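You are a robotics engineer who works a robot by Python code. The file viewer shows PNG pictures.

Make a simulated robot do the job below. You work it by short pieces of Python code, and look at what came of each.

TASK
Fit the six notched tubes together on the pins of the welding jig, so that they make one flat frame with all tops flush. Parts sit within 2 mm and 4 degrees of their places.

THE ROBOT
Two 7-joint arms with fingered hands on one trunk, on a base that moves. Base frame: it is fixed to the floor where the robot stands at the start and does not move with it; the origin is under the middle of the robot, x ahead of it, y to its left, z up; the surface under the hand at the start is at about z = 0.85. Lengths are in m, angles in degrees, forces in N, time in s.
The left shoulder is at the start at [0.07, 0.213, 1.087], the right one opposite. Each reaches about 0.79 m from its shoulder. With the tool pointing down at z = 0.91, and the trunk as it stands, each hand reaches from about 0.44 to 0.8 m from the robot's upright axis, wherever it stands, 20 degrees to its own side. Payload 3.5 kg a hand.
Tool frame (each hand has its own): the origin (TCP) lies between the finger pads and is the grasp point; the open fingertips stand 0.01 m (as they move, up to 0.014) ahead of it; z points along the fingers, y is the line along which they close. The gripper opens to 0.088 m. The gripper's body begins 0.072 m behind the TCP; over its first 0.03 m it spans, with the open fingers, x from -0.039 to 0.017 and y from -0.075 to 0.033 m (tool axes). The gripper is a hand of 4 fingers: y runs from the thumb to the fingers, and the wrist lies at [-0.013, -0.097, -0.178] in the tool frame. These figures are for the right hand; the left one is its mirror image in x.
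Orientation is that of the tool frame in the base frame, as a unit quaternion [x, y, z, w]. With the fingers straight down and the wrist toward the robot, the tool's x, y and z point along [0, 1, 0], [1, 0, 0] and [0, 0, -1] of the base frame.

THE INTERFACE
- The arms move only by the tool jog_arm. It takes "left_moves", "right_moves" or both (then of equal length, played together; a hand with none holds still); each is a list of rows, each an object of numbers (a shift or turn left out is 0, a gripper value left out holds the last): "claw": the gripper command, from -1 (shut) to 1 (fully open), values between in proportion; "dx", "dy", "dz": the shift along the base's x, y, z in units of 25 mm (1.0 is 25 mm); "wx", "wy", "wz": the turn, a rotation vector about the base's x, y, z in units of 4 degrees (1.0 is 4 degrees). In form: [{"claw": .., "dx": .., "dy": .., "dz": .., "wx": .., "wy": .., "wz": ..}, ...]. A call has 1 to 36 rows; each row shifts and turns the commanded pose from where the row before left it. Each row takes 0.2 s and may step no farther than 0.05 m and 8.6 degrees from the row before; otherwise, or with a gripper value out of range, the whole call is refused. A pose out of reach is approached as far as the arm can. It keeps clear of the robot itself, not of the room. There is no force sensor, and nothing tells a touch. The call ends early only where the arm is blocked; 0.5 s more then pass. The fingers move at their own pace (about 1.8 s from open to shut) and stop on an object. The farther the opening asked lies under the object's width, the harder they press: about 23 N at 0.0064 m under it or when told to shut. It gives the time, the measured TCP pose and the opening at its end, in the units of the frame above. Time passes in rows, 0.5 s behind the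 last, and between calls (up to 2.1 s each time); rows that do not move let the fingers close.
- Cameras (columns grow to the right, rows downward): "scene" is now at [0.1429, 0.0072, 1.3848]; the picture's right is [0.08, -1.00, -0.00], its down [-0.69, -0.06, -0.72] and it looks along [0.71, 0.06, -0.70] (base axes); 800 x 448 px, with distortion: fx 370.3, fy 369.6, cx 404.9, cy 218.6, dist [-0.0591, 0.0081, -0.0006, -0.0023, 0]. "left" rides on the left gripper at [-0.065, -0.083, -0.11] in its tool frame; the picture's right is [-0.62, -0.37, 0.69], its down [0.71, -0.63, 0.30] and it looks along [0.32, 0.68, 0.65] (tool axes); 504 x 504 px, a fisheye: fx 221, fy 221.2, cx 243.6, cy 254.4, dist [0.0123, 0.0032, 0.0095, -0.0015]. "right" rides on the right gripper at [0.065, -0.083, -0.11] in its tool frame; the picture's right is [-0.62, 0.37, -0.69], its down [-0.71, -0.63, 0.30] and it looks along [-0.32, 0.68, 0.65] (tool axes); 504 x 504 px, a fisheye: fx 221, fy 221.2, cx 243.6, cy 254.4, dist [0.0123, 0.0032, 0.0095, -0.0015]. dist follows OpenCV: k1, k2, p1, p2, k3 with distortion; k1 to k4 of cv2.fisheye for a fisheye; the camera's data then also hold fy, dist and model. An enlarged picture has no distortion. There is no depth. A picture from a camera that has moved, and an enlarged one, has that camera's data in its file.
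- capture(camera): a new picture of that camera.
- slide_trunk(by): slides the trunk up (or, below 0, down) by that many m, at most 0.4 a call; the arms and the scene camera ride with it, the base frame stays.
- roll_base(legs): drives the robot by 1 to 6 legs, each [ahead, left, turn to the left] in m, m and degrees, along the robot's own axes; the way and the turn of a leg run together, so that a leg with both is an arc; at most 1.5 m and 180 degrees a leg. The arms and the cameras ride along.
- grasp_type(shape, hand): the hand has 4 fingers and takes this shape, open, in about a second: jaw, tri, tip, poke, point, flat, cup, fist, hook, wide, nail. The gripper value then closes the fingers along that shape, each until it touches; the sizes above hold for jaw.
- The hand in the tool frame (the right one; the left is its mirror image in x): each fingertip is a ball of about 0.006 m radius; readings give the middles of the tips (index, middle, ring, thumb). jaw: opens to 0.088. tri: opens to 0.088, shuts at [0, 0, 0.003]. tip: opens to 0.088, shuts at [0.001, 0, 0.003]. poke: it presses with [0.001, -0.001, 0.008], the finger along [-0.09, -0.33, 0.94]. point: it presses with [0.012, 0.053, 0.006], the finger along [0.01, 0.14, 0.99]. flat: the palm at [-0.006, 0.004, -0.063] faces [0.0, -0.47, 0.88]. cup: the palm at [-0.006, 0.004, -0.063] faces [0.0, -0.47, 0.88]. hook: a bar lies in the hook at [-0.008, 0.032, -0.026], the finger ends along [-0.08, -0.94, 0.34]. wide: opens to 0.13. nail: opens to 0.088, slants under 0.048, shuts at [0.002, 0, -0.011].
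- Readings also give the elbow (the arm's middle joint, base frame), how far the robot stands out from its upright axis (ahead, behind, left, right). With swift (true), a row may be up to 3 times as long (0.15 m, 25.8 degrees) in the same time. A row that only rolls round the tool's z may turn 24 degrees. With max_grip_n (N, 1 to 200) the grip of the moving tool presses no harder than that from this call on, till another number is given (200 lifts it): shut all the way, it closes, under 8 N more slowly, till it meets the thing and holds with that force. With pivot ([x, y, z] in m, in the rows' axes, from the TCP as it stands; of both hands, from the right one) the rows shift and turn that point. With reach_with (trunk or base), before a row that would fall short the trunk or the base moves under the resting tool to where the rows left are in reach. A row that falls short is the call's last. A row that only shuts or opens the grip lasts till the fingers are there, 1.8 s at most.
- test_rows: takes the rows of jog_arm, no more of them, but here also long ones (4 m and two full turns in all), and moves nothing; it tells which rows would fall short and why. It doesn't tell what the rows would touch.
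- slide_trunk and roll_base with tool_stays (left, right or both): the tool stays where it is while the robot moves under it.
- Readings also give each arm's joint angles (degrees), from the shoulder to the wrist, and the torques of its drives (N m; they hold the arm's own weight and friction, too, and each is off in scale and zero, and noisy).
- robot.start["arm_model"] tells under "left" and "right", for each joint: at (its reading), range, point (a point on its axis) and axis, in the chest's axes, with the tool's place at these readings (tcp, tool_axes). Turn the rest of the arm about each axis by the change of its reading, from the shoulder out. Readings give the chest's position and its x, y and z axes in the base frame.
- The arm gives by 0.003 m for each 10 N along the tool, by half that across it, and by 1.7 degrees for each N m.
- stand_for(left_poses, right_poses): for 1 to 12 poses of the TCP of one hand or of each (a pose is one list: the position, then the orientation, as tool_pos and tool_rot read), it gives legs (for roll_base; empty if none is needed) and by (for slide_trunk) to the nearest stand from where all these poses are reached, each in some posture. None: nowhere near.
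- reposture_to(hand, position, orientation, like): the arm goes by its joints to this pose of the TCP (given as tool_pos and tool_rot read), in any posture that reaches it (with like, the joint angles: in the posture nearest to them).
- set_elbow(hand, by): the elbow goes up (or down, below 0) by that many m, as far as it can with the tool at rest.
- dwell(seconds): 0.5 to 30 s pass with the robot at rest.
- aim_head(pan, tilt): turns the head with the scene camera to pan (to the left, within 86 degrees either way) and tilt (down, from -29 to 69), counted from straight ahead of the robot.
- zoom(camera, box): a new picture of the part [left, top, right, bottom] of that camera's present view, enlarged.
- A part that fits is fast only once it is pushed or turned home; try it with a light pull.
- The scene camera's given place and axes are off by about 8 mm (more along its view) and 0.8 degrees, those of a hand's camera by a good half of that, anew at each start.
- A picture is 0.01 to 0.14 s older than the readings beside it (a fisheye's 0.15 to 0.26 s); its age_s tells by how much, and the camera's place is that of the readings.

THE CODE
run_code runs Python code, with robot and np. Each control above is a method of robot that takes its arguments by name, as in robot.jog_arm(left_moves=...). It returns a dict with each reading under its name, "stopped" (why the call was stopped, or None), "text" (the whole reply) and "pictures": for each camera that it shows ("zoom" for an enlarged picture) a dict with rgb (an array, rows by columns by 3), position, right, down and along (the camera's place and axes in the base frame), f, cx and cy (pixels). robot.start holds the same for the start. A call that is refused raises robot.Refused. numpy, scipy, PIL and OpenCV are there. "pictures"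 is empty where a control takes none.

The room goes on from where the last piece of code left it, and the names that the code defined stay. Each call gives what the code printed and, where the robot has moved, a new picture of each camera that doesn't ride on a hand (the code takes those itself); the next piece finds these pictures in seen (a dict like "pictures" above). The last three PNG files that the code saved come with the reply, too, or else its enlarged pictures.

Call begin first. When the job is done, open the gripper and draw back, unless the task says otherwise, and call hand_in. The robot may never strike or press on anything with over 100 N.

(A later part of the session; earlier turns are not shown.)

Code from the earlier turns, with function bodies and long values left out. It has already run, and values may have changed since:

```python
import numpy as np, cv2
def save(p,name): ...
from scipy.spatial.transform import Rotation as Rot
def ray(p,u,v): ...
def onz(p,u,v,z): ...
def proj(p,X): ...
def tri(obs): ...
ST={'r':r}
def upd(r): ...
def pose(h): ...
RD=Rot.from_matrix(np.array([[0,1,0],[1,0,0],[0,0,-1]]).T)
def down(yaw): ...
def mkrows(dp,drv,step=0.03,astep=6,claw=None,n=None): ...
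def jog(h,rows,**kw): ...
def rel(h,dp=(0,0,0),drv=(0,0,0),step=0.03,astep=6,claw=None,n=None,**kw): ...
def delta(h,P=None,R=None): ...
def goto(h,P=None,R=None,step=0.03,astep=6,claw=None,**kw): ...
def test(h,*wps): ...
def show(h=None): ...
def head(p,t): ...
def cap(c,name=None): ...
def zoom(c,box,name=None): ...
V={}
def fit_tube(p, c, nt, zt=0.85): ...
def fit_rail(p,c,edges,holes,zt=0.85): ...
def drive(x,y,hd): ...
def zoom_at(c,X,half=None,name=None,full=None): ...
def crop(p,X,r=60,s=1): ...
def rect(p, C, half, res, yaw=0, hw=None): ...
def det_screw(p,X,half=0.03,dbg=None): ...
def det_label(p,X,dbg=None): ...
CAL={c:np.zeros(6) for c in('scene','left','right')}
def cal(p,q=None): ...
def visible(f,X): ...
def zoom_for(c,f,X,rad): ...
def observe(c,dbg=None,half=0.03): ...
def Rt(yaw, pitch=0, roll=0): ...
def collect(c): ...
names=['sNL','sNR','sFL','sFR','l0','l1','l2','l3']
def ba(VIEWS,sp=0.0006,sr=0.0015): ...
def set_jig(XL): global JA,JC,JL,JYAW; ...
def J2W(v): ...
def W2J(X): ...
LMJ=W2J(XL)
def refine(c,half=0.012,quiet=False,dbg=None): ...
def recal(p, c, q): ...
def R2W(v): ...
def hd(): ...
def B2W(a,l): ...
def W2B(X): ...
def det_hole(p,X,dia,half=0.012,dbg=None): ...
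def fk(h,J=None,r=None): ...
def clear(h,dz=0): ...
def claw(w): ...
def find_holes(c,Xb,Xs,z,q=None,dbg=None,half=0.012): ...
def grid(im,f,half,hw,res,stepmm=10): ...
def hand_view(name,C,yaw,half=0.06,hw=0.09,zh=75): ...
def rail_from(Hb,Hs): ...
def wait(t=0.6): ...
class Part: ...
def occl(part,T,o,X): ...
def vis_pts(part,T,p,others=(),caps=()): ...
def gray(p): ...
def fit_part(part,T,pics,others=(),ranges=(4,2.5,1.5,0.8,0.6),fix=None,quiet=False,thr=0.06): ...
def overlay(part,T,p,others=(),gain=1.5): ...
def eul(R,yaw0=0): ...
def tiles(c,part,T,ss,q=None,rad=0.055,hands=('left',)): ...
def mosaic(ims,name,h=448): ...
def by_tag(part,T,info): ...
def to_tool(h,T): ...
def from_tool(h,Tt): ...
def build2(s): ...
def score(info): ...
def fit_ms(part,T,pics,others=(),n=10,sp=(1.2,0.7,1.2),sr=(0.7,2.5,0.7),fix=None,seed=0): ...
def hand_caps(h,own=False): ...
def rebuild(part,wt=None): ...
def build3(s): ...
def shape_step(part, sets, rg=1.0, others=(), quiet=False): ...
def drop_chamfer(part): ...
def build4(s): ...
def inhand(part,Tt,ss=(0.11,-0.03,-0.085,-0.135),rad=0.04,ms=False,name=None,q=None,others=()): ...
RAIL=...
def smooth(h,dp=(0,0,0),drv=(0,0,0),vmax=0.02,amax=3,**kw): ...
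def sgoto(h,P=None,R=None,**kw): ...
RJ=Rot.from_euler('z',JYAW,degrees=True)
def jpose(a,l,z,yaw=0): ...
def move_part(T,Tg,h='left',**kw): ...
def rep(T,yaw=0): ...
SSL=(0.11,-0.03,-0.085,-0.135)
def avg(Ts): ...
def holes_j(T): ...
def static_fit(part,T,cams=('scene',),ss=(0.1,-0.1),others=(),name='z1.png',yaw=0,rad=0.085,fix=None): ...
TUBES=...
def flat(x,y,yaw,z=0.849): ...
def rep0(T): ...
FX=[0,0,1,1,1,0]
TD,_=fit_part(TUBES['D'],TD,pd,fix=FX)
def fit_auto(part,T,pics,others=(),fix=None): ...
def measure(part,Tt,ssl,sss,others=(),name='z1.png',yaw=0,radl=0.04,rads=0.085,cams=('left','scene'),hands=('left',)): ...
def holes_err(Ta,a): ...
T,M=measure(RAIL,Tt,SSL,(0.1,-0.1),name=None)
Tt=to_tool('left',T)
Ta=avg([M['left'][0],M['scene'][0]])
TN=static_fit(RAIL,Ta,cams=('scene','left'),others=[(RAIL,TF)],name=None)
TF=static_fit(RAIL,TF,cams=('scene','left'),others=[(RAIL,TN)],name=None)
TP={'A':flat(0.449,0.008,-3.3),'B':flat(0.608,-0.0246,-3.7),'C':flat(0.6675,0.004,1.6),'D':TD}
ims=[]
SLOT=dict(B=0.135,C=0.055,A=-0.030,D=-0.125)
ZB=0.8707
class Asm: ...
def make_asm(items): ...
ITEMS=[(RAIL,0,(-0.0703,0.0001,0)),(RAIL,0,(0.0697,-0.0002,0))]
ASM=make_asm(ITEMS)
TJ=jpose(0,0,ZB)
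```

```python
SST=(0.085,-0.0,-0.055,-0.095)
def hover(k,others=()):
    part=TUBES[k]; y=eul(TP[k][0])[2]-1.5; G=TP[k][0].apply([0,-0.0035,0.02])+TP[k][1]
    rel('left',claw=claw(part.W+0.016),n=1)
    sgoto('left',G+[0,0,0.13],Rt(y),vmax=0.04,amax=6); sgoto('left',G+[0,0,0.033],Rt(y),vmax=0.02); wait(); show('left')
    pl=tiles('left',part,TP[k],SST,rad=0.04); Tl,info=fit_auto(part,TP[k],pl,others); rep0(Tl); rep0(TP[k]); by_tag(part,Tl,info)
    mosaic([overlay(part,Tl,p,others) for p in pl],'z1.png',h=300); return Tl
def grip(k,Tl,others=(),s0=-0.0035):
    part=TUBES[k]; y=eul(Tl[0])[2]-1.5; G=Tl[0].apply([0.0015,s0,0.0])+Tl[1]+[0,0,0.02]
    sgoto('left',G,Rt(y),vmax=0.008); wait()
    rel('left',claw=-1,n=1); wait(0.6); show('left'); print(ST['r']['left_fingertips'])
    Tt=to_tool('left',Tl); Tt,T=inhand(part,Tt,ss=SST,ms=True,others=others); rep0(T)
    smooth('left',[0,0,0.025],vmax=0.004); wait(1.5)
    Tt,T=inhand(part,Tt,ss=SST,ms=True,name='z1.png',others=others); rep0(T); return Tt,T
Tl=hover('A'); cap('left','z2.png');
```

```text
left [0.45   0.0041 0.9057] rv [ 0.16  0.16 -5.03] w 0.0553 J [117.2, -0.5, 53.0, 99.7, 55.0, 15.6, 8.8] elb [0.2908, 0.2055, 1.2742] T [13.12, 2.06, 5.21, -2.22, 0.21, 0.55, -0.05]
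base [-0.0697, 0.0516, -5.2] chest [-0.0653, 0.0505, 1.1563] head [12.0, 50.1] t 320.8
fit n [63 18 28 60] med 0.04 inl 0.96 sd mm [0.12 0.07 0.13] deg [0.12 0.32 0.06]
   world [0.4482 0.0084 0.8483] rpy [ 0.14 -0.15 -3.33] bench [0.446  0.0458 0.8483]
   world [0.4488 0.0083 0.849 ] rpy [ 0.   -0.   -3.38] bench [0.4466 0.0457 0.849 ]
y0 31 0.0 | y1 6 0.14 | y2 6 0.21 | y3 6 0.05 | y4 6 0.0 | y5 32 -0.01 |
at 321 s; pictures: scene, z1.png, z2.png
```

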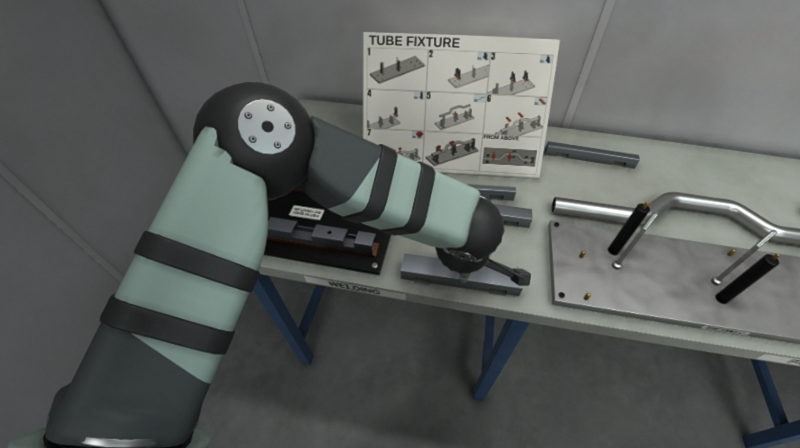

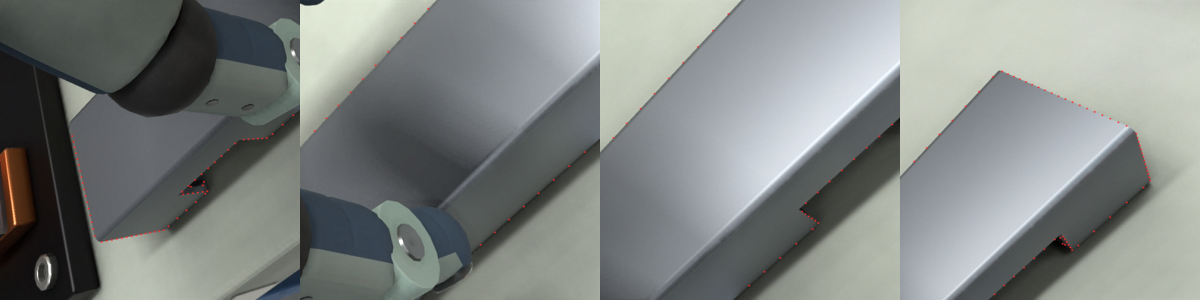

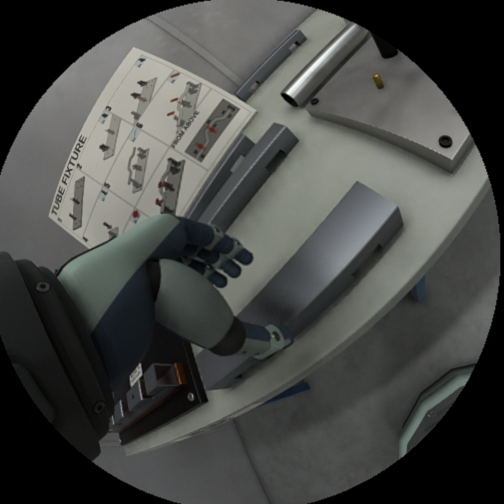

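```python
Tt,T=grip('A',Tl)
```

```text
left [0.4478 0.0069 0.8675] rv [-0.24 -0.24 -4.62] w 0.0307 J [112.6, -1.9, 49.9, 98.7, 52.7, 20.4, 9.9] elb [0.2977, 0.1999, 1.2525] T [12.65, 2.17, 4.82, -2.25, 0.0, 0.82, 0.06]
base [-0.0697, 0.0517, -5.2] chest [-0.0653, 0.0506, 1.1563] head [12.0, 50.1] t 325.6
[[-0.0048, 0.0232, 0.0025], [0.0094, 0.0233, 0.0027], [0.0234, 0.022, 0.0006], [-0.0012, -0.0239, 0.0028]]
fit n [68  6 25 59] med 0.013 inl 0.99 sd mm [0.1  0.07 0.09] deg [0.08 0.23 0.06]
in tool [ 1.89 -0.31 18.78] [0.39 0.3  1.94]
   world [0.4477 0.0087 0.8487] rpy [ 0.14  0.06 -2.68] bench [0.4454 0.0461 0.8487]
fit n [66  7 26 59] med 0.007 inl 0.98 sd mm [0.1  0.09 0.1 ] deg [0.09 0.24 0.07]
in tool [ 2.25 -1.14 19.88] [ 0.83 -0.07  2.56]
   world [0.4479 0.0068 0.8724] rpy [ 0.51 -0.39 -1.9 ] bench [0.4458 0.0442 0.8724]
at 329 s; pictures: scene, z1.png
```

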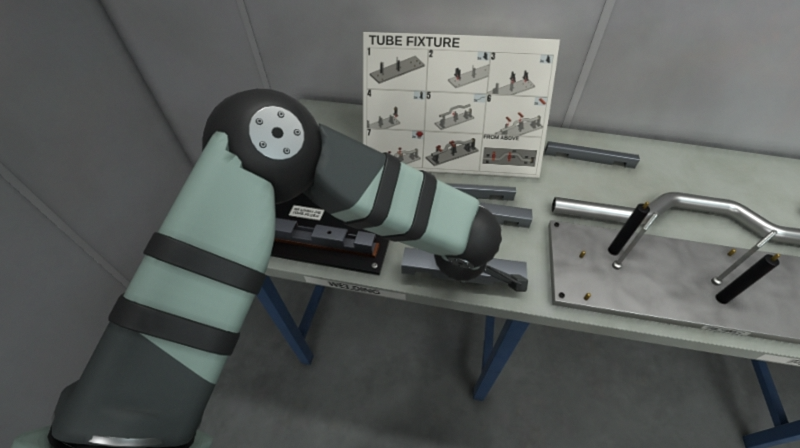

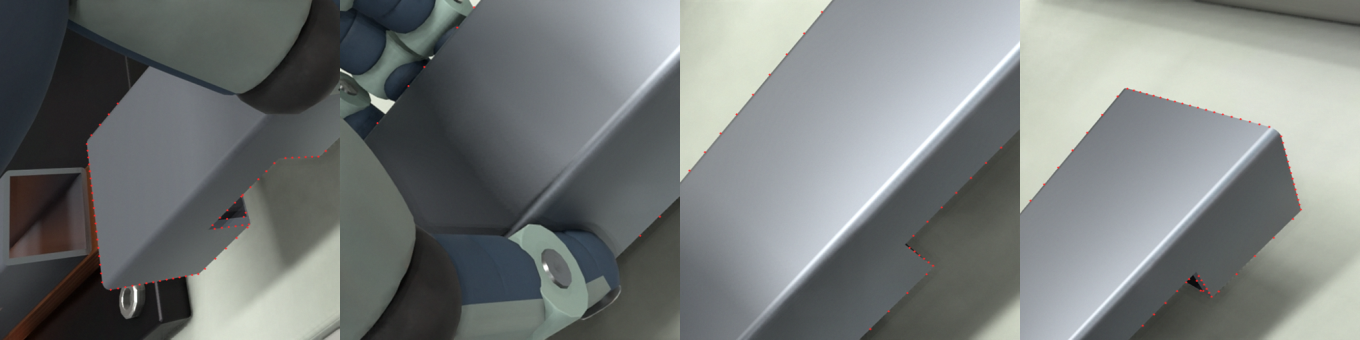

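```python
smooth('left',[0.02,0.03,0.11],vmax=0.02)
drive(*B2W(-0.01,0.19),-4.8); wait()
def slot_pose(k,z,da=0,dl=0): return jpose(-0.0003+da,SLOT[k]-0.00005+dl,z,yaw=-90)
def tool_for(Tt,Tg): R=Tg[0]*Tt[0].inv(); return Tg[1]-R.apply(Tt[1]),R
test('left',tool_for(Tt,slot_pose('A',0.98)),tool_for(Tt,slot_pose('A',ZB-0.005)))
sgoto('left',*tool_for(Tt,slot_pose('A',0.98)),vmax=0.025,amax=5); wait(1)
Tt,T=inhand(TUBES['A'],Tt,ss=SST,ms=True); rep(T,-90)
move_part(T,slot_pose('A',0.925),vmax=0.01); head(14,54); wait(2); show('left')
cap('left','z1.png');
```

```text
every row is in reach
left fingertips at the last pose, as now bent (base frame): [[0.554, 0.286, 0.884], [0.568, 0.285, 0.884], [0.582, 0.284, 0.887], [0.565, 0.332, 0.884]]
fit n [68  7 26 61] med 0.041 inl 0.98 sd mm [0.11 0.1  0.1 ] deg [0.09 0.26 0.07]
in tool [ 2.02 -1.39 21.41] [0.87 0.12 2.77]
   jig frame mm [ -0.58 -31.   980.55] rpy [-0.05 -0.01  0.34]
left [0.5635 0.3089 0.9461] rv [ -0.83   0.83 -97.68] w 0.0293 J [119.5, 30.9, 34.4, 79.2, 13.0, -52.8, -106.7] elb [0.3517, 0.5085, 1.2635] T [15.51, -2.6, 7.15, -3.35, -1.49, -0.42, -0.02]
base [0.0087, 0.1913, -5.6] chest [0.0131, 0.1886, 1.1549] head [14.0, 54.0] t 346.4
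at 346 s; pictures: scene, z1.png
```

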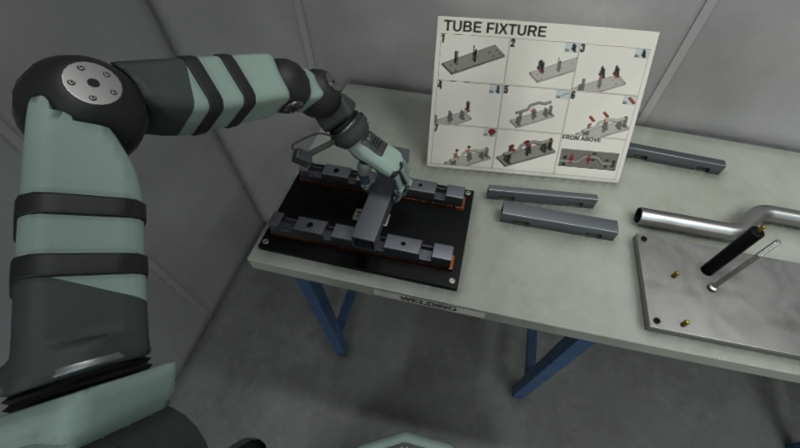

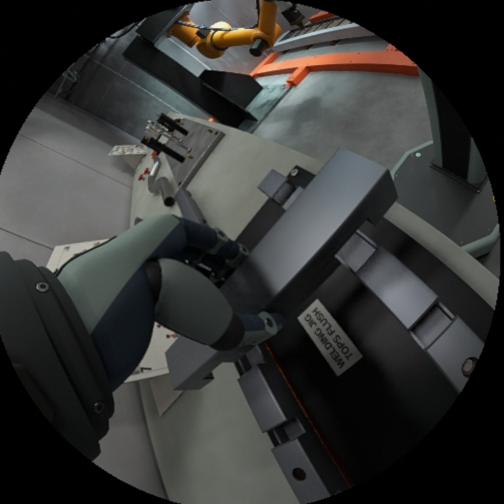

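```python
def tiles_at(c,Xs,rad,hands=('left',),q=None):
    f=cal(cap(c),q); out=[]; caps=sum([hand_caps(h,own=(h==c)) for h in hands],[])
    for X in Xs:
        if not visible(f,X): continue
        uv=proj(f,X+rad*np.array([[1,0,0],[-1,0,0],[0,1,0],[0,-1,0],[0,0,0]])); h=np.abs(uv[:4]-uv[4]).max(0)
        half=max(66.7,h[0],h[1]*800/448) if c=='scene' else min(100,max(42,h.max()))
        p=cal(zoom_at(c,X,half=half,full=f),q); p['caps']=caps; p['src']=c; out.append(p)
    return out
def compose(A,B): return A[0]*B[0],A[0].apply(B[1])+A[1]
def inv(A): return A[0].inv(),-A[0].inv().apply(A[1])
def report(k,T,tag=''):
    e=(W2J(T[0].apply([[0,-.07,.015],[0,.07,.015]])+T[1])-np.array([[-.0703,SLOT[k]+.0001,ZB+.015],[.0697,SLOT[k]-.0002,ZB+.015]]))*1e3
    print(tag,'near',e[0].round(2),'far',e[1].round(2),'rpy',eul(Rot.from_euler('z',90,degrees=True)*RJ.inv()*T[0])); return e
def measure2(k,Tt,name='z1.png',scene=True):
    part=TUBES[k]; s=SLOT[k]; T=from_tool('left',Tt); ims=[]
    pt=tiles('left',part,T,SST,rad=0.04); T,i1=fit_part(part,T,pt,[(ASM,TJ)],ranges=(2,1.5,1,.8,.6,.6),quiet=True)
    if (np.abs(i1['e'])<0.25).mean()<0.85: T,i1=fit_ms(part,from_tool('left',Tt),pt,[(ASM,TJ)])
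    Tt=to_tool('left',T)
    pa=tiles_at('left',[J2W([a,np.clip(s+d,-.15,.15),0.895]) for a in(-.07,.07) for d in(0.04,0.10)]+[J2W([-.07,s-0.06,0.895])],0.04)
    TA,i2=fit_part(ASM,TJ,pa,[(part,T)],ranges=(2,1.5,1,.8,.6,.6),quiet=True)
    if (np.abs(i2['e'])<0.25).mean()<0.75: TA,i2=fit_ms(ASM,TJ,pa,[(part,T)],n=6,sp=(.8,.8,.8),sr=(.1,.1,.1))
    TL=compose(compose(TJ,inv(TA)),T)
    print('inl',[(len(i['e']),(np.abs(i['e'])<0.25).mean().round(2)) for i in(i1,i2)],'asm offs',((W2J(TA[1])-[0,0,ZB])*1e3).round(2),eul(RJ.inv()*TA[0]),'tool',(Tt[1]*1e3).round(1),eul(RD*Tt[0]))
    report(k,TL,'hand ')
    ims=[overlay(part,T,p,[(ASM,TA)]) for p in (pt[0],pt[2])]+[overlay(ASM,TA,p,[(part,T)]) for p in pa[:1]+pa[2:3]]
    if scene:
        q=refine('scene',quiet=True); ps=tiles('scene',part,TL,(-0.07,0.07),q=q,rad=0.05)
        TS,i3=fit_part(part,TL,ps,[(ASM,TJ)],ranges=(1.2,1,.8,.6),quiet=True); report(k,TS,'head '); ims+=[overlay(part,TL,p,[(ASM,TJ)]) for p in ps]
    if name: mosaic(ims,name,h=340)
    return Tt,TL
Tt,T=measure2('A',Tt)
```

```text
inl [(158, np.float64(0.99)), (377, np.float64(0.89))] asm offs [1.47 0.79 0.29] [ 0.   -0.02  0.06] tool [ 2.1 -2.3 20. ] [0.46 0.7  1.69]
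hand  near [-1.47  1.5  55.82] far [-1.52 -1.31 54.38] rpy [-0.59  0.66 -1.28]
head  near [-1.07  1.6  55.91] far [-1.12 -1.31 54.17] rpy [-0.71  0.47 -1.32]
at 346 s; pictures: z1.png
```

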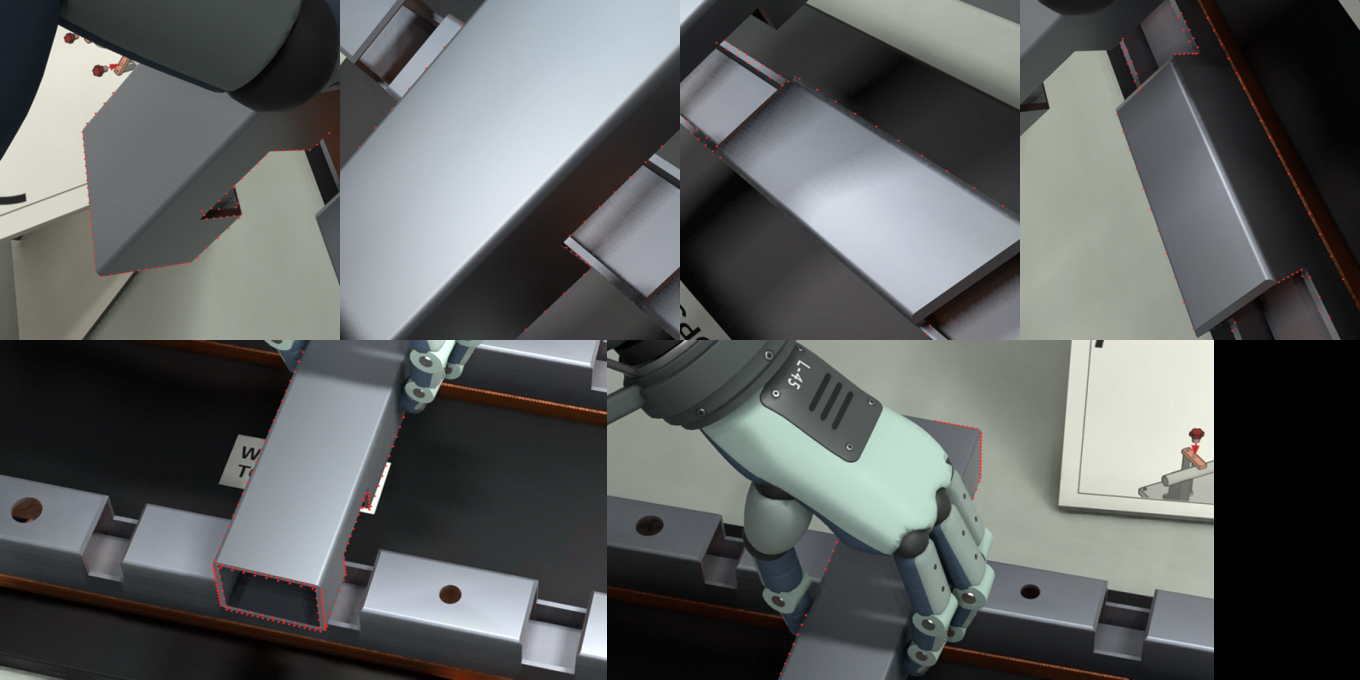

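```python
def step_to(k,T,dz,g=1.0,gr=0.7,vmax=0.002):
    Tg=slot_pose(k,ZB+dz); P,q=pose('left'); rv=(Tg[0]*T[0].inv()).as_rotvec(degrees=True)*gr
    c=np.array([0,0,0.015]); C0=T[0].apply(c)+T[1]; C1=Tg[0].apply(c)+Tg[1]; d=C1-C0; d[:2]*=g
    dR=Rot.from_rotvec(rv,degrees=True); dp=d+(dR.apply(P-C0)-(P-C0))
    return smooth('left',dp,rv,vmax=vmax,amax=0.25)
step_to('A',T,0.033,vmax=0.003); wait(2); Tt,T=measure2('A',Tt,name=None)
step_to('A',T,0.019); wait(2); Tt,T=measure2('A',Tt); show('left')
```

```text
inl [(163, np.float64(0.96)), (220, np.float64(0.9))] asm offs [ 0.17  1.79 -1.05] [0.06 0.15 0.03] tool [ 1.8 -2.9 21. ] [0.15 0.69 2.52]
hand  near [-1.03 -0.5  31.42] far [-1.04  1.61 31.59] rpy [0.07 0.39 0.74]
head  near [-1.15 -0.68 32.07] far [-1.16  1.51 31.84] rpy [-0.09  0.22  0.77]
inl [(158, np.float64(0.94)), (297, np.float64(0.82))] asm offs [0.62 0.76 0.59] [0.15 0.18 0.07] tool [ 1.  -2.4 19.1] [0.49 0.15 3.48]
hand  near [-0.11 -1.61 20.11] far [-0.13  1.36 20.62] rpy [ 0.21 -0.69  1.09]
head  near [ 0.26 -1.85 20.66] far [ 0.24  0.92 20.6 ] rpy [-0.02 -0.69  1.01]
left [0.5652 0.3081 0.9107] rv [ -0.92  -0.18 -97.11] w 0.029 J [114.7, 31.0, 34.3, 78.2, 10.2, -49.6, -107.7] elb [0.3584, 0.5104, 1.2456] T [15.89, -1.81, 6.82, -3.4, -1.56, -0.04, -0.04]
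base [0.0087, 0.1914, -5.6] chest [0.0129, 0.1885, 1.1549] head [14.0, 54.0] t 355.3
at 355 s; pictures: scene, z1.png
```

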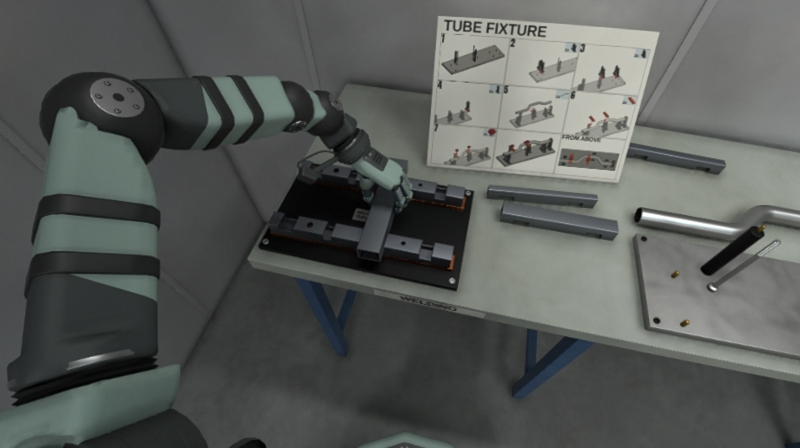

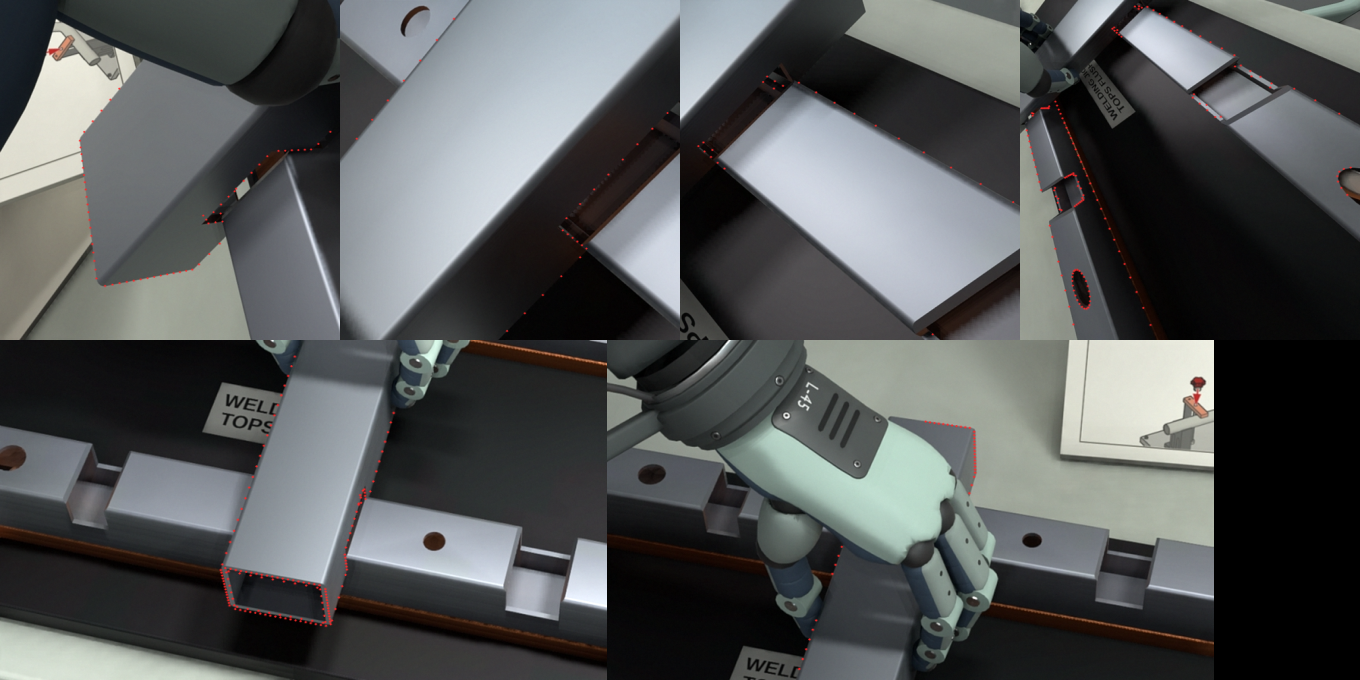

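```python
def errs(k,T): return (W2J(T[0].apply([[0,-.07,.015],[0,.07,.015]])+T[1])-np.array([[-.0703,SLOT[k]+.0001,ZB+.015],[.0697,SLOT[k]-.0002,ZB+.015]]))*1e3
def settle_in(k,Tt,T,n=5,tol=0.9,dz=0.0168):
    for i in range(n):
        step_to(k,T,dz,g=0.8,gr=0.5,vmax=0.001); wait(1.5); Tt,T=measure2(k,Tt,name=None,scene=False)
        e=errs(k,T)
        if np.abs(e[:,:2]).max()<tol and e[:,2].max()<18.5: return Tt,T,True
    return Tt,T,False
Tt,T,ok=settle_in('A',Tt,T)
if ok:
    smooth('left',[0,0,-0.005],vmax=0.001); wait(1)
Tt,T=measure2('A',Tt); show('left')
```

```text
inl [(147, np.float64(0.91)), (288, np.float64(0.83))] asm offs [1.56 0.27 0.56] [0.13 0.17 0.22] tool [ 4.8 -3.  19.5] [1.17 0.25 2.73]
hand  near [ 0.11 -0.08 15.64] far [ 0.1  -0.41 17.56] rpy [ 0.79 -0.57 -0.27]
fit n [55  7 26 51] med 0.051 inl 0.82 sd mm [0.12 0.11 0.12] deg [0.11 0.36 0.08]
inl [(139, np.float64(0.82)), (277, np.float64(0.79))] asm offs [ 0.72 -0.91 -0.37] [0.06 0.14 0.23] tool [ 1.8 -0.1 19.3] [1.08 0.46 2.9 ]
hand  near [-0.29  0.03 10.86] far [-0.3   0.09 12.46] rpy [ 0.65 -0.3  -0.1 ]
head  near [ 0.02 -0.16 11.76] far [ 0.02  0.13 12.45] rpy [ 0.28 -0.61 -0.01]
left [0.5647 0.3092 0.9013] rv [ -1.01  -0.09 -97.56] w 0.029 J [113.5, 30.6, 33.9, 77.6, 9.5, -49.5, -108.2] elb [0.3613, 0.508, 1.2395] T [15.6, -2.16, 6.7, -3.09, -1.53, -0.23, -0.02]
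base [0.0087, 0.1913, -5.6] chest [0.0131, 0.1885, 1.1549] head [14.0, 54.0] t 361.2
at 361 s; pictures: scene, z1.png
```

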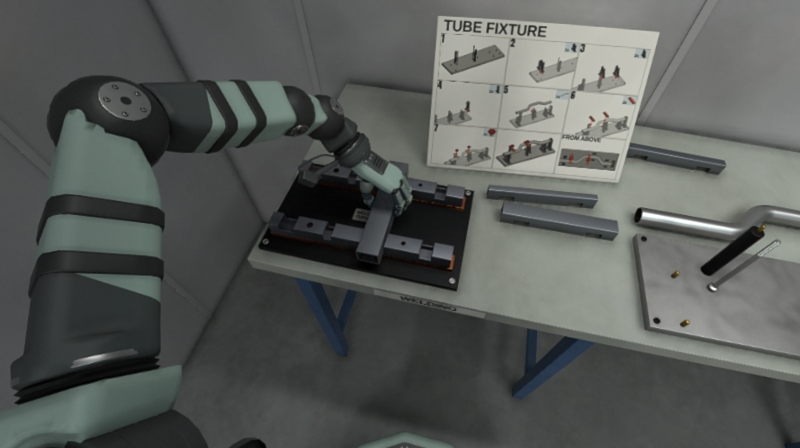

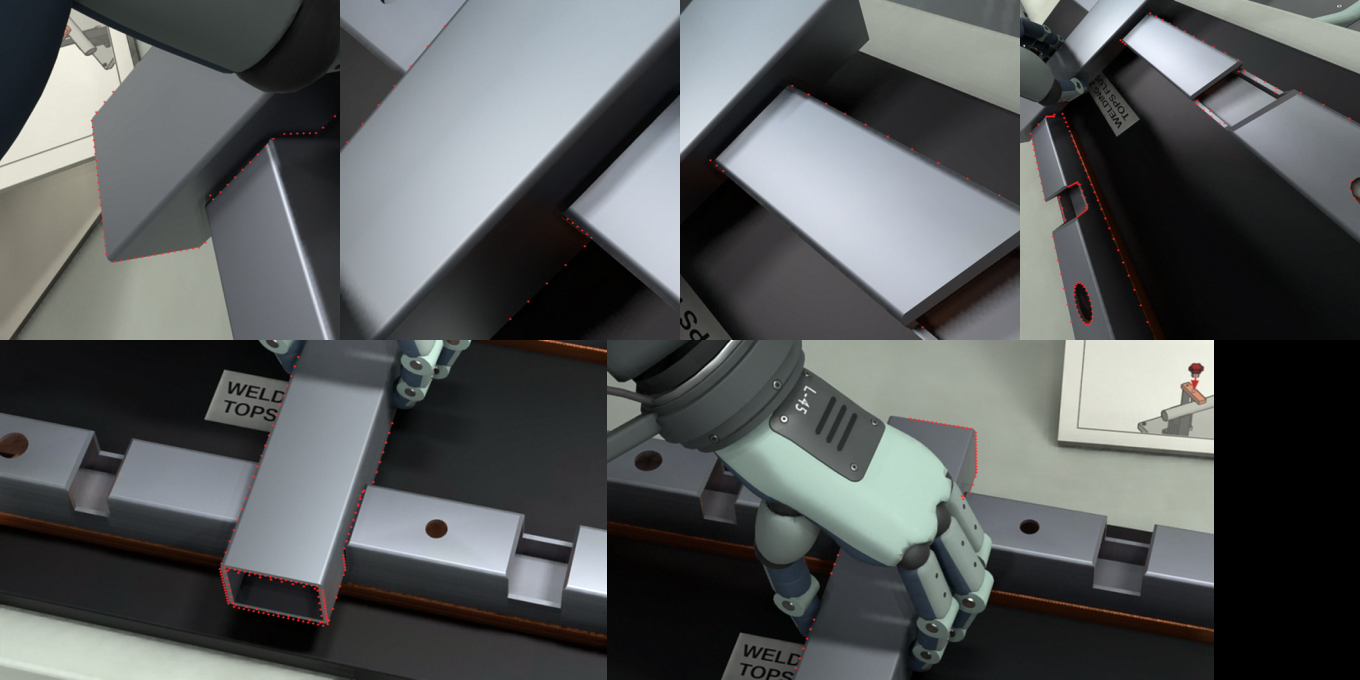

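```python
smooth('left',[0,0,-0.0125],[0,0.3,0],vmax=0.0015); wait(1)
Tt,T=measure2('A',Tt); show('left')
```

```text
inl [(110, np.float64(0.96)), (148, np.float64(0.93))] asm offs [ 0.17  0.28 -0.28] [-0.06 -0.01  0.21] tool [ 1.2 -2.3 20.2] [0.97 0.33 3.  ]
hand  near [-0.03 -0.51 -0.78] far [-0.03 -0.46 -0.1 ] rpy [ 0.28  0.16 -0.1 ]
head  near [-2.71 -0.91  0.01] far [-2.95 -0.05 -8.22] rpy [-3.37  1.    0.17]
left [0.5647 0.3076 0.8902] rv [ -0.73   0.37 -97.68] w 0.029 J [111.8, 29.7, 33.7, 76.4, 8.9, -49.1, -108.3] elb [0.3631, 0.5029, 1.2315] T [14.88, -2.86, 6.69, -2.4, -1.69, -0.08, -0.06]
base [0.0087, 0.1914, -5.6] chest [0.0126, 0.1888, 1.1549] head [14.0, 54.0] t 365.1
at 365 s; pictures: scene, z1.png
```

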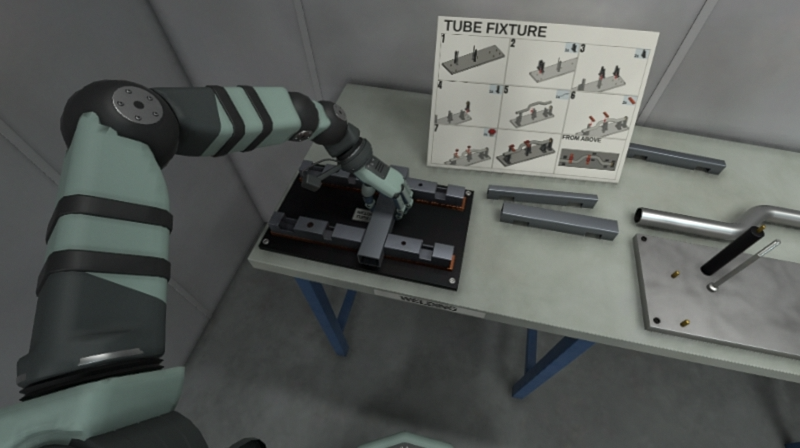

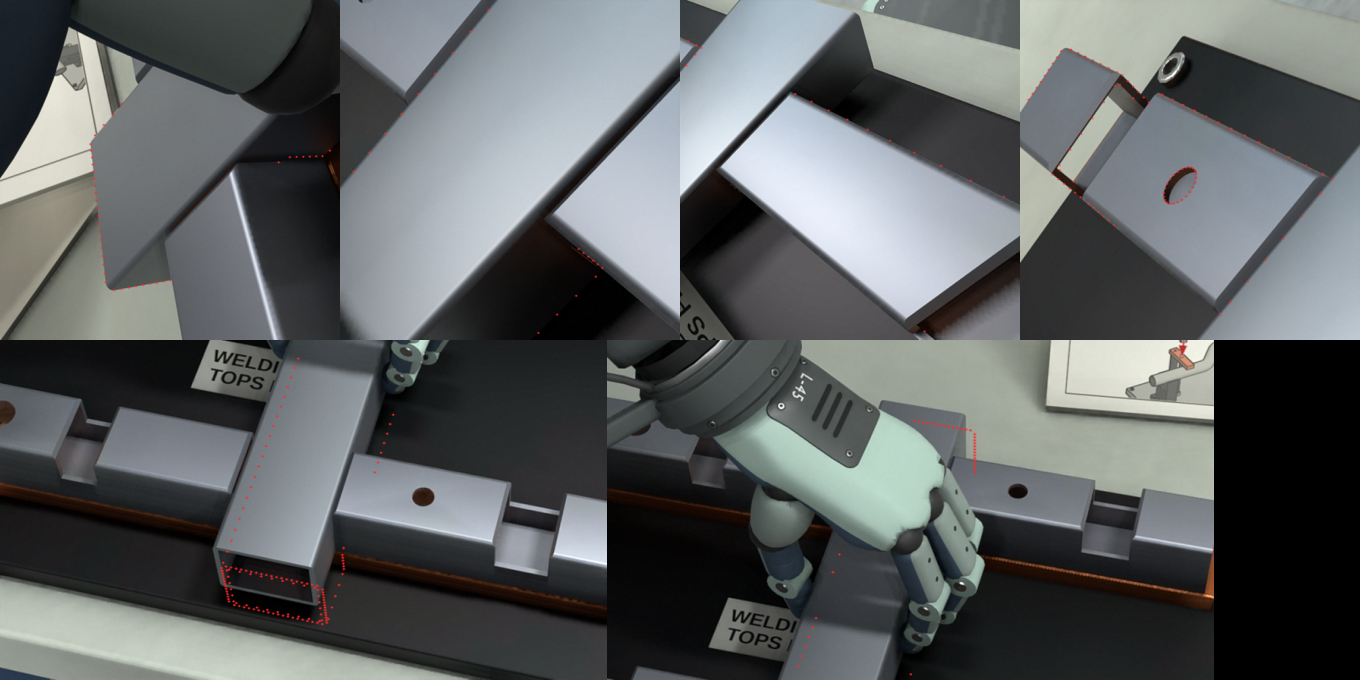

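```python
print([(n,(W2J(onz(cal(p),*uv,LMJ[names.index(n)][2]))-LMJ[names.index(n)])[:2].round(4)) for p,n,uv in observe('scene',half=0.012)])
_refine=refine
def refine(c,**kw): return CAL['scene'].copy() if c=='scene' else _refine(c,**kw)
def release(k):
    smooth('left',[0,0,-0.001],vmax=0.001); wait(0.5)
    rel('left',claw=claw(TUBES[k].W+0.018),n=1); wait(0.5)
    smooth('left',[0,0,0.05],vmax=0.012); smooth('left',[0,0,0.06],vmax=0.03); wait()
def check_placed(k,name='z1.png'):
    part=TUBES[k]; T=slot_pose(k,ZB)
    ps=tiles('scene',part,T,(-0.06,0.06),rad=0.06); q=refine('left',quiet=True)
    pl=tiles('left',part,T,(-0.08,0.0,0.08),rad=0.045)
    pa=tiles_at('left',[J2W([a,l,0.895]) for a in(-.07,.07) for l in(-.1,0,.1)],0.06)
    TA,i2=fit_part(ASM,TJ,pa,[(part,T)],ranges=(2,1.5,1,.8,.6,.6),quiet=True)
    Tl,i1=fit_part(part,compose(compose(TA,inv(TJ)),T),pl,[(ASM,TA)],ranges=(1.5,1,.8,.6),quiet=True); report(k,compose(compose(TJ,inv(TA)),Tl),'hand ')
    TS,i3=fit_part(part,T,ps,[(ASM,TJ)],ranges=(1.5,1,.8,.6),quiet=True); report(k,TS,'head ')
    mosaic([overlay(part,T,p,[(ASM,TJ)]) for p in ps],name,h=340)
release('A'); check_placed('A')
```

```text
[('sNL', array([-0.0002, -0.0001])), ('sNR', array([ 0.    , -0.0002])), ('sFR', array([-0.0001, -0.    ])), ('l0', array([-0.005, -0.036])), ('l1', array([-0.0032, -0.0058])), ('l2', array([-0.0304, -0.0059])), ('l3', array([-0.0307, -0.0355]))]
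hand  near [-0.31 -0.76 -2.38] far [-0.33 -0.29  0.06] rpy [ 1.   -0.04  0.07]
head  near [ 0.4  -0.75  0.18] far [ 0.4  -0.55  0.02] rpy [-0.06  0.16 -0.04]
at 372 s; pictures: scene, z1.png
```

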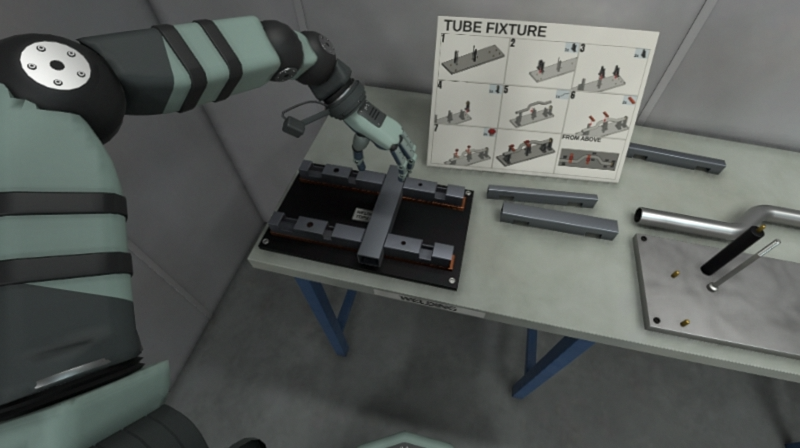

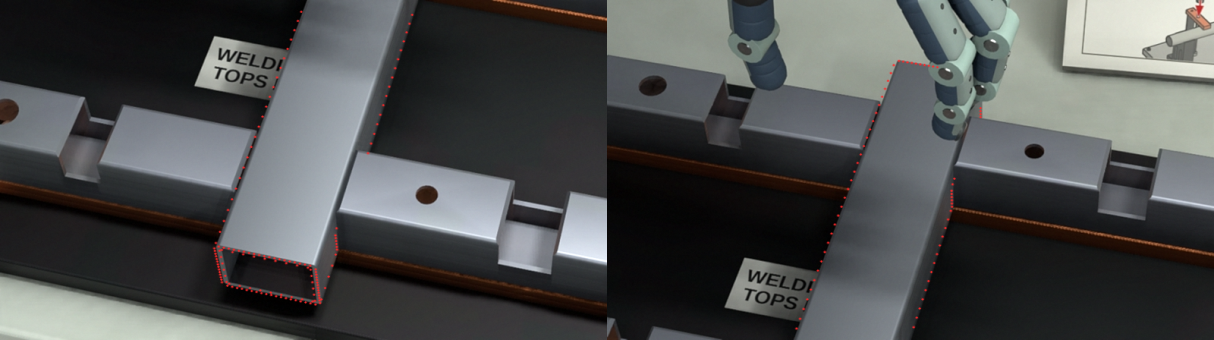

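```python
ITEMS.append((TUBES['A'],-90,(-0.0001,-0.0306,0))); ASM=make_asm(ITEMS)
sgoto('left',R2W([0.52,0.18,1.06]),Rt(hd()),vmax=0.04,amax=7)
drive(*B2W(0.0,-0.11),-4.8); head(10,50); wait()
oC=[(TUBES['C'],TP['C'])]
pd=tiles('scene',TUBES['B'],TP['B'],(-0.05,),rad=0.125); Tb,_=fit_auto(TUBES['B'],TP['B'],pd,oC,fix=FX); rep0(Tb)
Tl=hover('B',oC); cap('left','z2.png');
```

```text
fit n [135] med 0.061 inl 0.78 sd mm [0.06 0.06 0.  ] deg [0.   0.   0.06]
   world [ 0.6092 -0.0247  0.849 ] rpy [ 0.    0.   -3.73] bench [0.6091 0.0262 0.849 ]
left [ 0.6081 -0.0272  0.9025] rv [ 0.41  0.08 -5.27] w 0.0454 J [116.5, 18.1, 41.4, 90.9, 38.5, 10.7, -18.0] elb [0.3538, 0.1457, 1.2667] T [14.32, -0.31, 5.14, -2.76, -0.5, 0.65, -0.05]
base [-0.0062, -0.113, -5.1] chest [-0.0027, -0.1116, 1.1576] head [10.0, 50.0] t 386.1
fit n [61 18 33 58] med 0.039 inl 0.95 sd mm [0.11 0.07 0.14] deg [0.11 0.31 0.06]
   world [ 0.609  -0.0252  0.849 ] rpy [ 0.09 -0.14 -3.67] bench [0.609  0.0258 0.849 ]
   world [ 0.6091 -0.0245  0.849 ] rpy [ 0.    0.   -3.74] bench [0.609  0.0265 0.849 ]
y0 28 -0.0 | y1 6 0.08 | y2 6 0.17 | y3 6 0.04 | y4 6 0.0 | y5 28 -0.01 |
at 386 s; pictures: scene, z1.png, z2.png
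```

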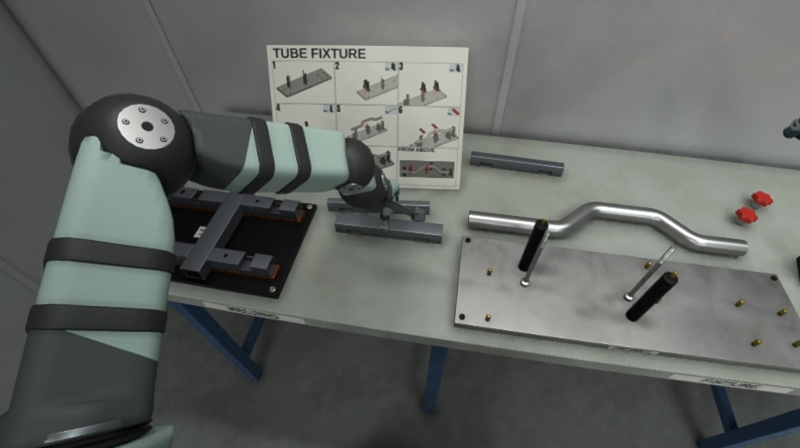

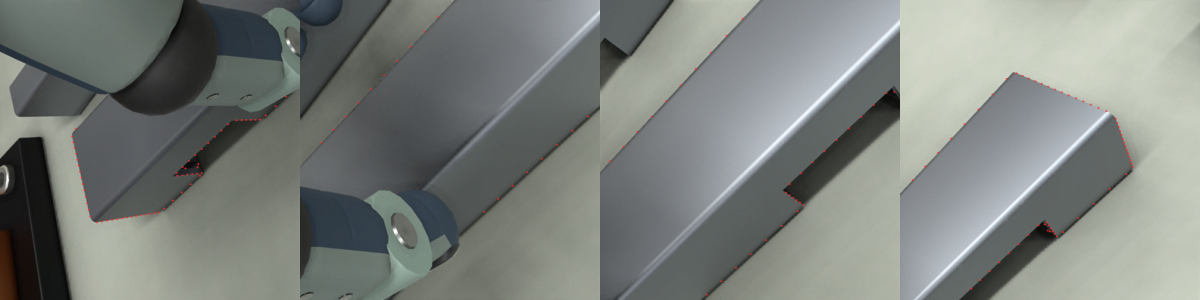

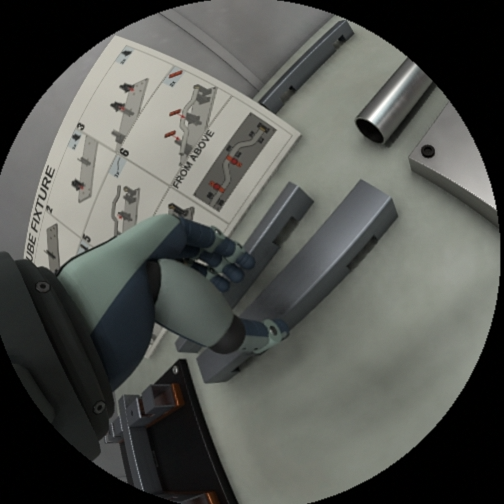

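```python
Tt,T=grip('B',Tl,oC)
def carry(k,Tt):
    assert np.abs(eul(RD*Tt[0])).max()<6
    part=TUBES[k]
    drive(*B2W(-0.01,0.386+SLOT[k]-0.165),-4.8); wait()
    test('left',tool_for(Tt,slot_pose(k,0.98)),tool_for(Tt,slot_pose(k,ZB-0.005)))
    sgoto('left',*tool_for(Tt,slot_pose(k,0.98)),vmax=0.025,amax=5); wait(1)
    Tt,T=inhand(part,Tt,ss=SST,ms=True); rep(T,-90)
    move_part(T,slot_pose(k,0.925),vmax=0.01); head(14,54); wait(2); show('left')
    return measure2(k,Tt)
smooth('left',[-0.01,0,0.04],vmax=0.012); sgoto('left',R2W([0.53,0.165,1.02]),None,vmax=0.025)
Tt,T=carry('B',Tt)
```

```text
left [ 0.6113 -0.0274  0.8692] rv [-0.16  0.16 -5.19] w 0.0196 J [111.8, 17.3, 39.9, 88.5, 35.0, 13.2, -18.8] elb [0.3628, 0.1388, 1.2415] T [14.49, -0.33, 5.34, -2.52, -0.66, 0.79, -0.02]
base [-0.0062, -0.113, -5.1] chest [-0.0027, -0.1115, 1.1576] head [10.0, 50.0] t 390.7
[[-0.005, 0.0162, 0.0046], [0.0096, 0.0165, 0.0028], [0.0229, 0.0152, 0.0012], [-0.0007, -0.0211, 0.002]]
fit n [66  9 32 57] med 0.045 inl 0.96 sd mm [0.11 0.07 0.11] deg [0.09 0.3  0.06]
in tool [ 2.97 -3.18 20.52] [ 0.18 -0.23  2.52]
   world [ 0.6083 -0.0242  0.8487] rpy [ 0.02 -0.07 -2.67] bench [0.6082 0.0267 0.8487]
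fit n [69 11 34 57] med 0.041 inl 0.98 sd mm [0.1  0.07 0.1 ] deg [0.09 0.29 0.06]
in tool [ 4.5  -3.9  19.87] [0.41 0.09 2.94]
   world [ 0.6093 -0.0244  0.873 ] rpy [ 0.25  0.25 -2.25] bench [0.6092 0.0265 0.873 ]
every row is in reach
left fingertips at the last pose, as now bent (base frame): [[0.568, 0.456, 0.882], [0.581, 0.454, 0.883], [0.595, 0.453, 0.886], [0.577, 0.492, 0.884]]
fit n [65  9 32 58] med 0.045 inl 0.95 sd mm [0.11 0.1  0.14] deg [0.11 0.3  0.08]
in tool [ 4.03 -0.71 19.5 ] [-0.81  0.36 -0.16]
   jig frame mm [ -2.19 134.36 979.97] rpy [-1.27  0.44 -2.95]
left [0.576  0.4715 0.9456] rv [  0.36  -0.91 -94.93] w 0.0196 J [119.2, 30.1, 36.0, 81.4, 12.0, -47.5, -103.4] elb [0.3616, 0.6877, 1.2623] T [15.19, -2.22, 6.8, -3.35, -1.52, -0.24, -0.03]
base [0.0238, 0.3691, -5.2] chest [0.0237, 0.3693, 1.1561] head [14.0, 54.0] t 414.6
fit n [66  7 29 58] med 0.045 inl 0.92 sd mm [0.11 0.09 0.13] deg [0.1  0.31 0.07]
inl [(160, np.float64(0.92)), (548, np.float64(0.83))] asm offs [ 0.39  0.25 -0.52] [-0.01 -0.12  0.11] tool [ 2.9 -3.3 20.9] [-0.78  0.7   1.37]
hand  near [ 0.05 -1.69 54.66] far [ 0.02  1.36 54.44] rpy [-0.09  0.39  1.13]
head  near [-0.19 -1.87 54.73] far [-0.22  1.37 54.39] rpy [-0.14  0.13  1.2 ]
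at 415 s; pictures: scene, z1.png
```

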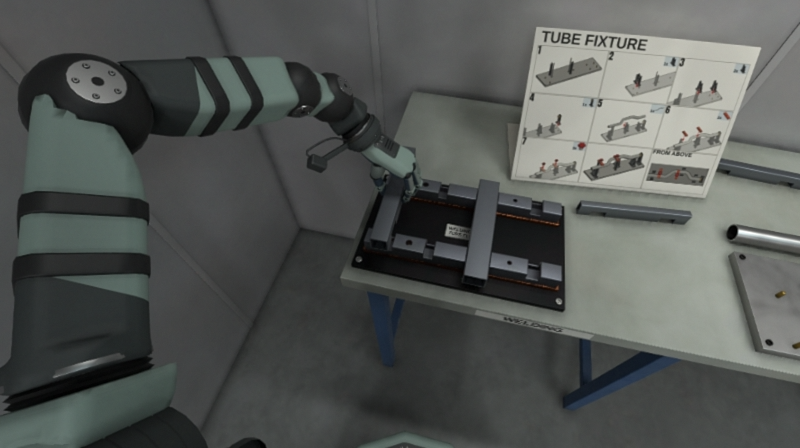

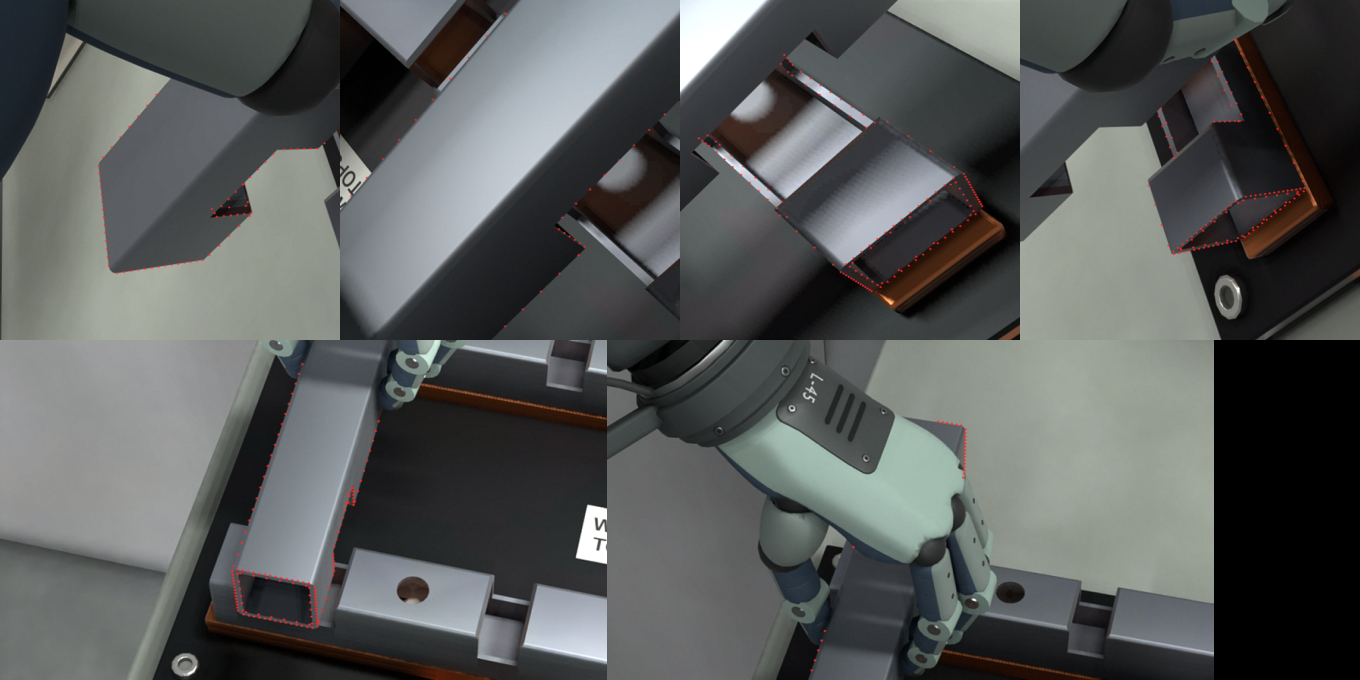

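```python
def insert(k,Tt,T):
    step_to(k,T,0.033,vmax=0.003); wait(2); Tt,T=measure2(k,Tt,name=None,scene=False)
    step_to(k,T,0.020); wait(2); Tt,T=measure2(k,Tt,name=None)
    Tt,T,ok=settle_in(k,Tt,T)
    if ok: smooth('left',[0,0,-0.005],vmax=0.001); wait(1)
    Tt,T=measure2(k,Tt); show('left'); return Tt,T
Tt,T=insert('B',Tt,T)
```

```text
fit n [58  1 12 12] med 0.103 inl 0.72 sd mm [0.3  0.16 0.24] deg [0.18 0.71 0.12]
inl [(83, np.float64(0.72)), (408, np.float64(0.79))] asm offs [ 2.15 -0.25  0.65] [ 0.05 -0.04  0.2 ] tool [ 2.4 -7.  22.1] [ 0.67 -0.97  3.53]
hand  near [-3.51  2.34 29.96] far [-3.71  9.39 32.86] rpy [ 1.19 -1.95  2.72]
fit n [25  8 19 29] med 0.091 inl 0.73 sd mm [0.27 0.28 0.4 ] deg [0.37 0.86 0.14]
inl [(81, np.float64(0.73)), (394, np.float64(0.81))] asm offs [ 0.4  -0.07  1.05] [-0.03 -0.11  0.14] tool [-1.1 -6.8 25.9] [ 5.19 -4.69  4.66]
hand  near [-0.32 -2.07  9.46] far [-1.03  4.25 22.14] rpy [ 5.21 -4.31  2.08]
head  near [ 1.31 -0.46 -1.63] far [  0.39  10.79 -13.3 ] rpy [-4.83 -8.24  5.19]
fit n [44  1 11 23] med 0.098 inl 0.7 sd mm [0.25 0.44 0.32] deg [0.39 0.6  0.18]
inl [(79, np.float64(0.7)), (395, np.float64(0.76))] asm offs [ 0.95 -0.82  0.6 ] [-0.08  0.02  0.12] tool [-4.9 -6.4 31.4] [ 6.18 -3.25  6.04]
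hand  near [-5.4  -1.81  6.59] far [-5.9   4.94 16.37] rpy [ 4.   -0.34  2.62]
fit n [27  4 19 17] med 0.064 inl 0.67 sd mm [0.36 0.17 0.38] deg [0.27 0.97 0.16]
inl [(67, np.float64(0.67)), (427, np.float64(0.81))] asm offs [-0.05 -0.2  -0.12] [-0.03 -0.13  0.11] tool [-2.8 -8.  32.9] [ 5.59 -1.57  5.02]
hand  near [-0.4   0.12 12.17] far [-0.41  0.76 13.77] rpy [0.66 1.7  0.16]
fit n [23  2 20 24] med 0.055 inl 0.72 sd mm [0.27 0.13 0.5 ] deg [0.33 0.8  0.11]
inl [(69, np.float64(0.72)), (426, np.float64(0.79))] asm offs [ 0.54 -0.18  0.64] [-0.1  -0.12  0.07] tool [-1.5 -6.3 29.6] [ 0.56 -8.55  2.8 ]
hand  near [ 0.83  2.12 18.7 ] far [ 0.29 -2.57  7.45] rpy [-4.63 -5.39 -1.61]
head  near [-1.17  2.73 14.15] far [ -4.24   1.02 -14.91] rpy [-12.1   -8.07   0.88]
left [0.5817 0.4642 0.9133] rv [ -1.38   6.55 -99.67] w 0.0193 J [111.8, 21.4, 34.1, 68.6, 10.7, -57.2, -103.5] elb [0.3861, 0.6444, 1.238] T [16.18, -3.5, 7.62, -4.03, -2.68, 1.22, -0.23]
base [0.0237, 0.3691, -5.2] chest [0.0237, 0.3696, 1.1572] head [14.0, 54.0] t 438.4
at 438 s; pictures: scene, z1.png
```

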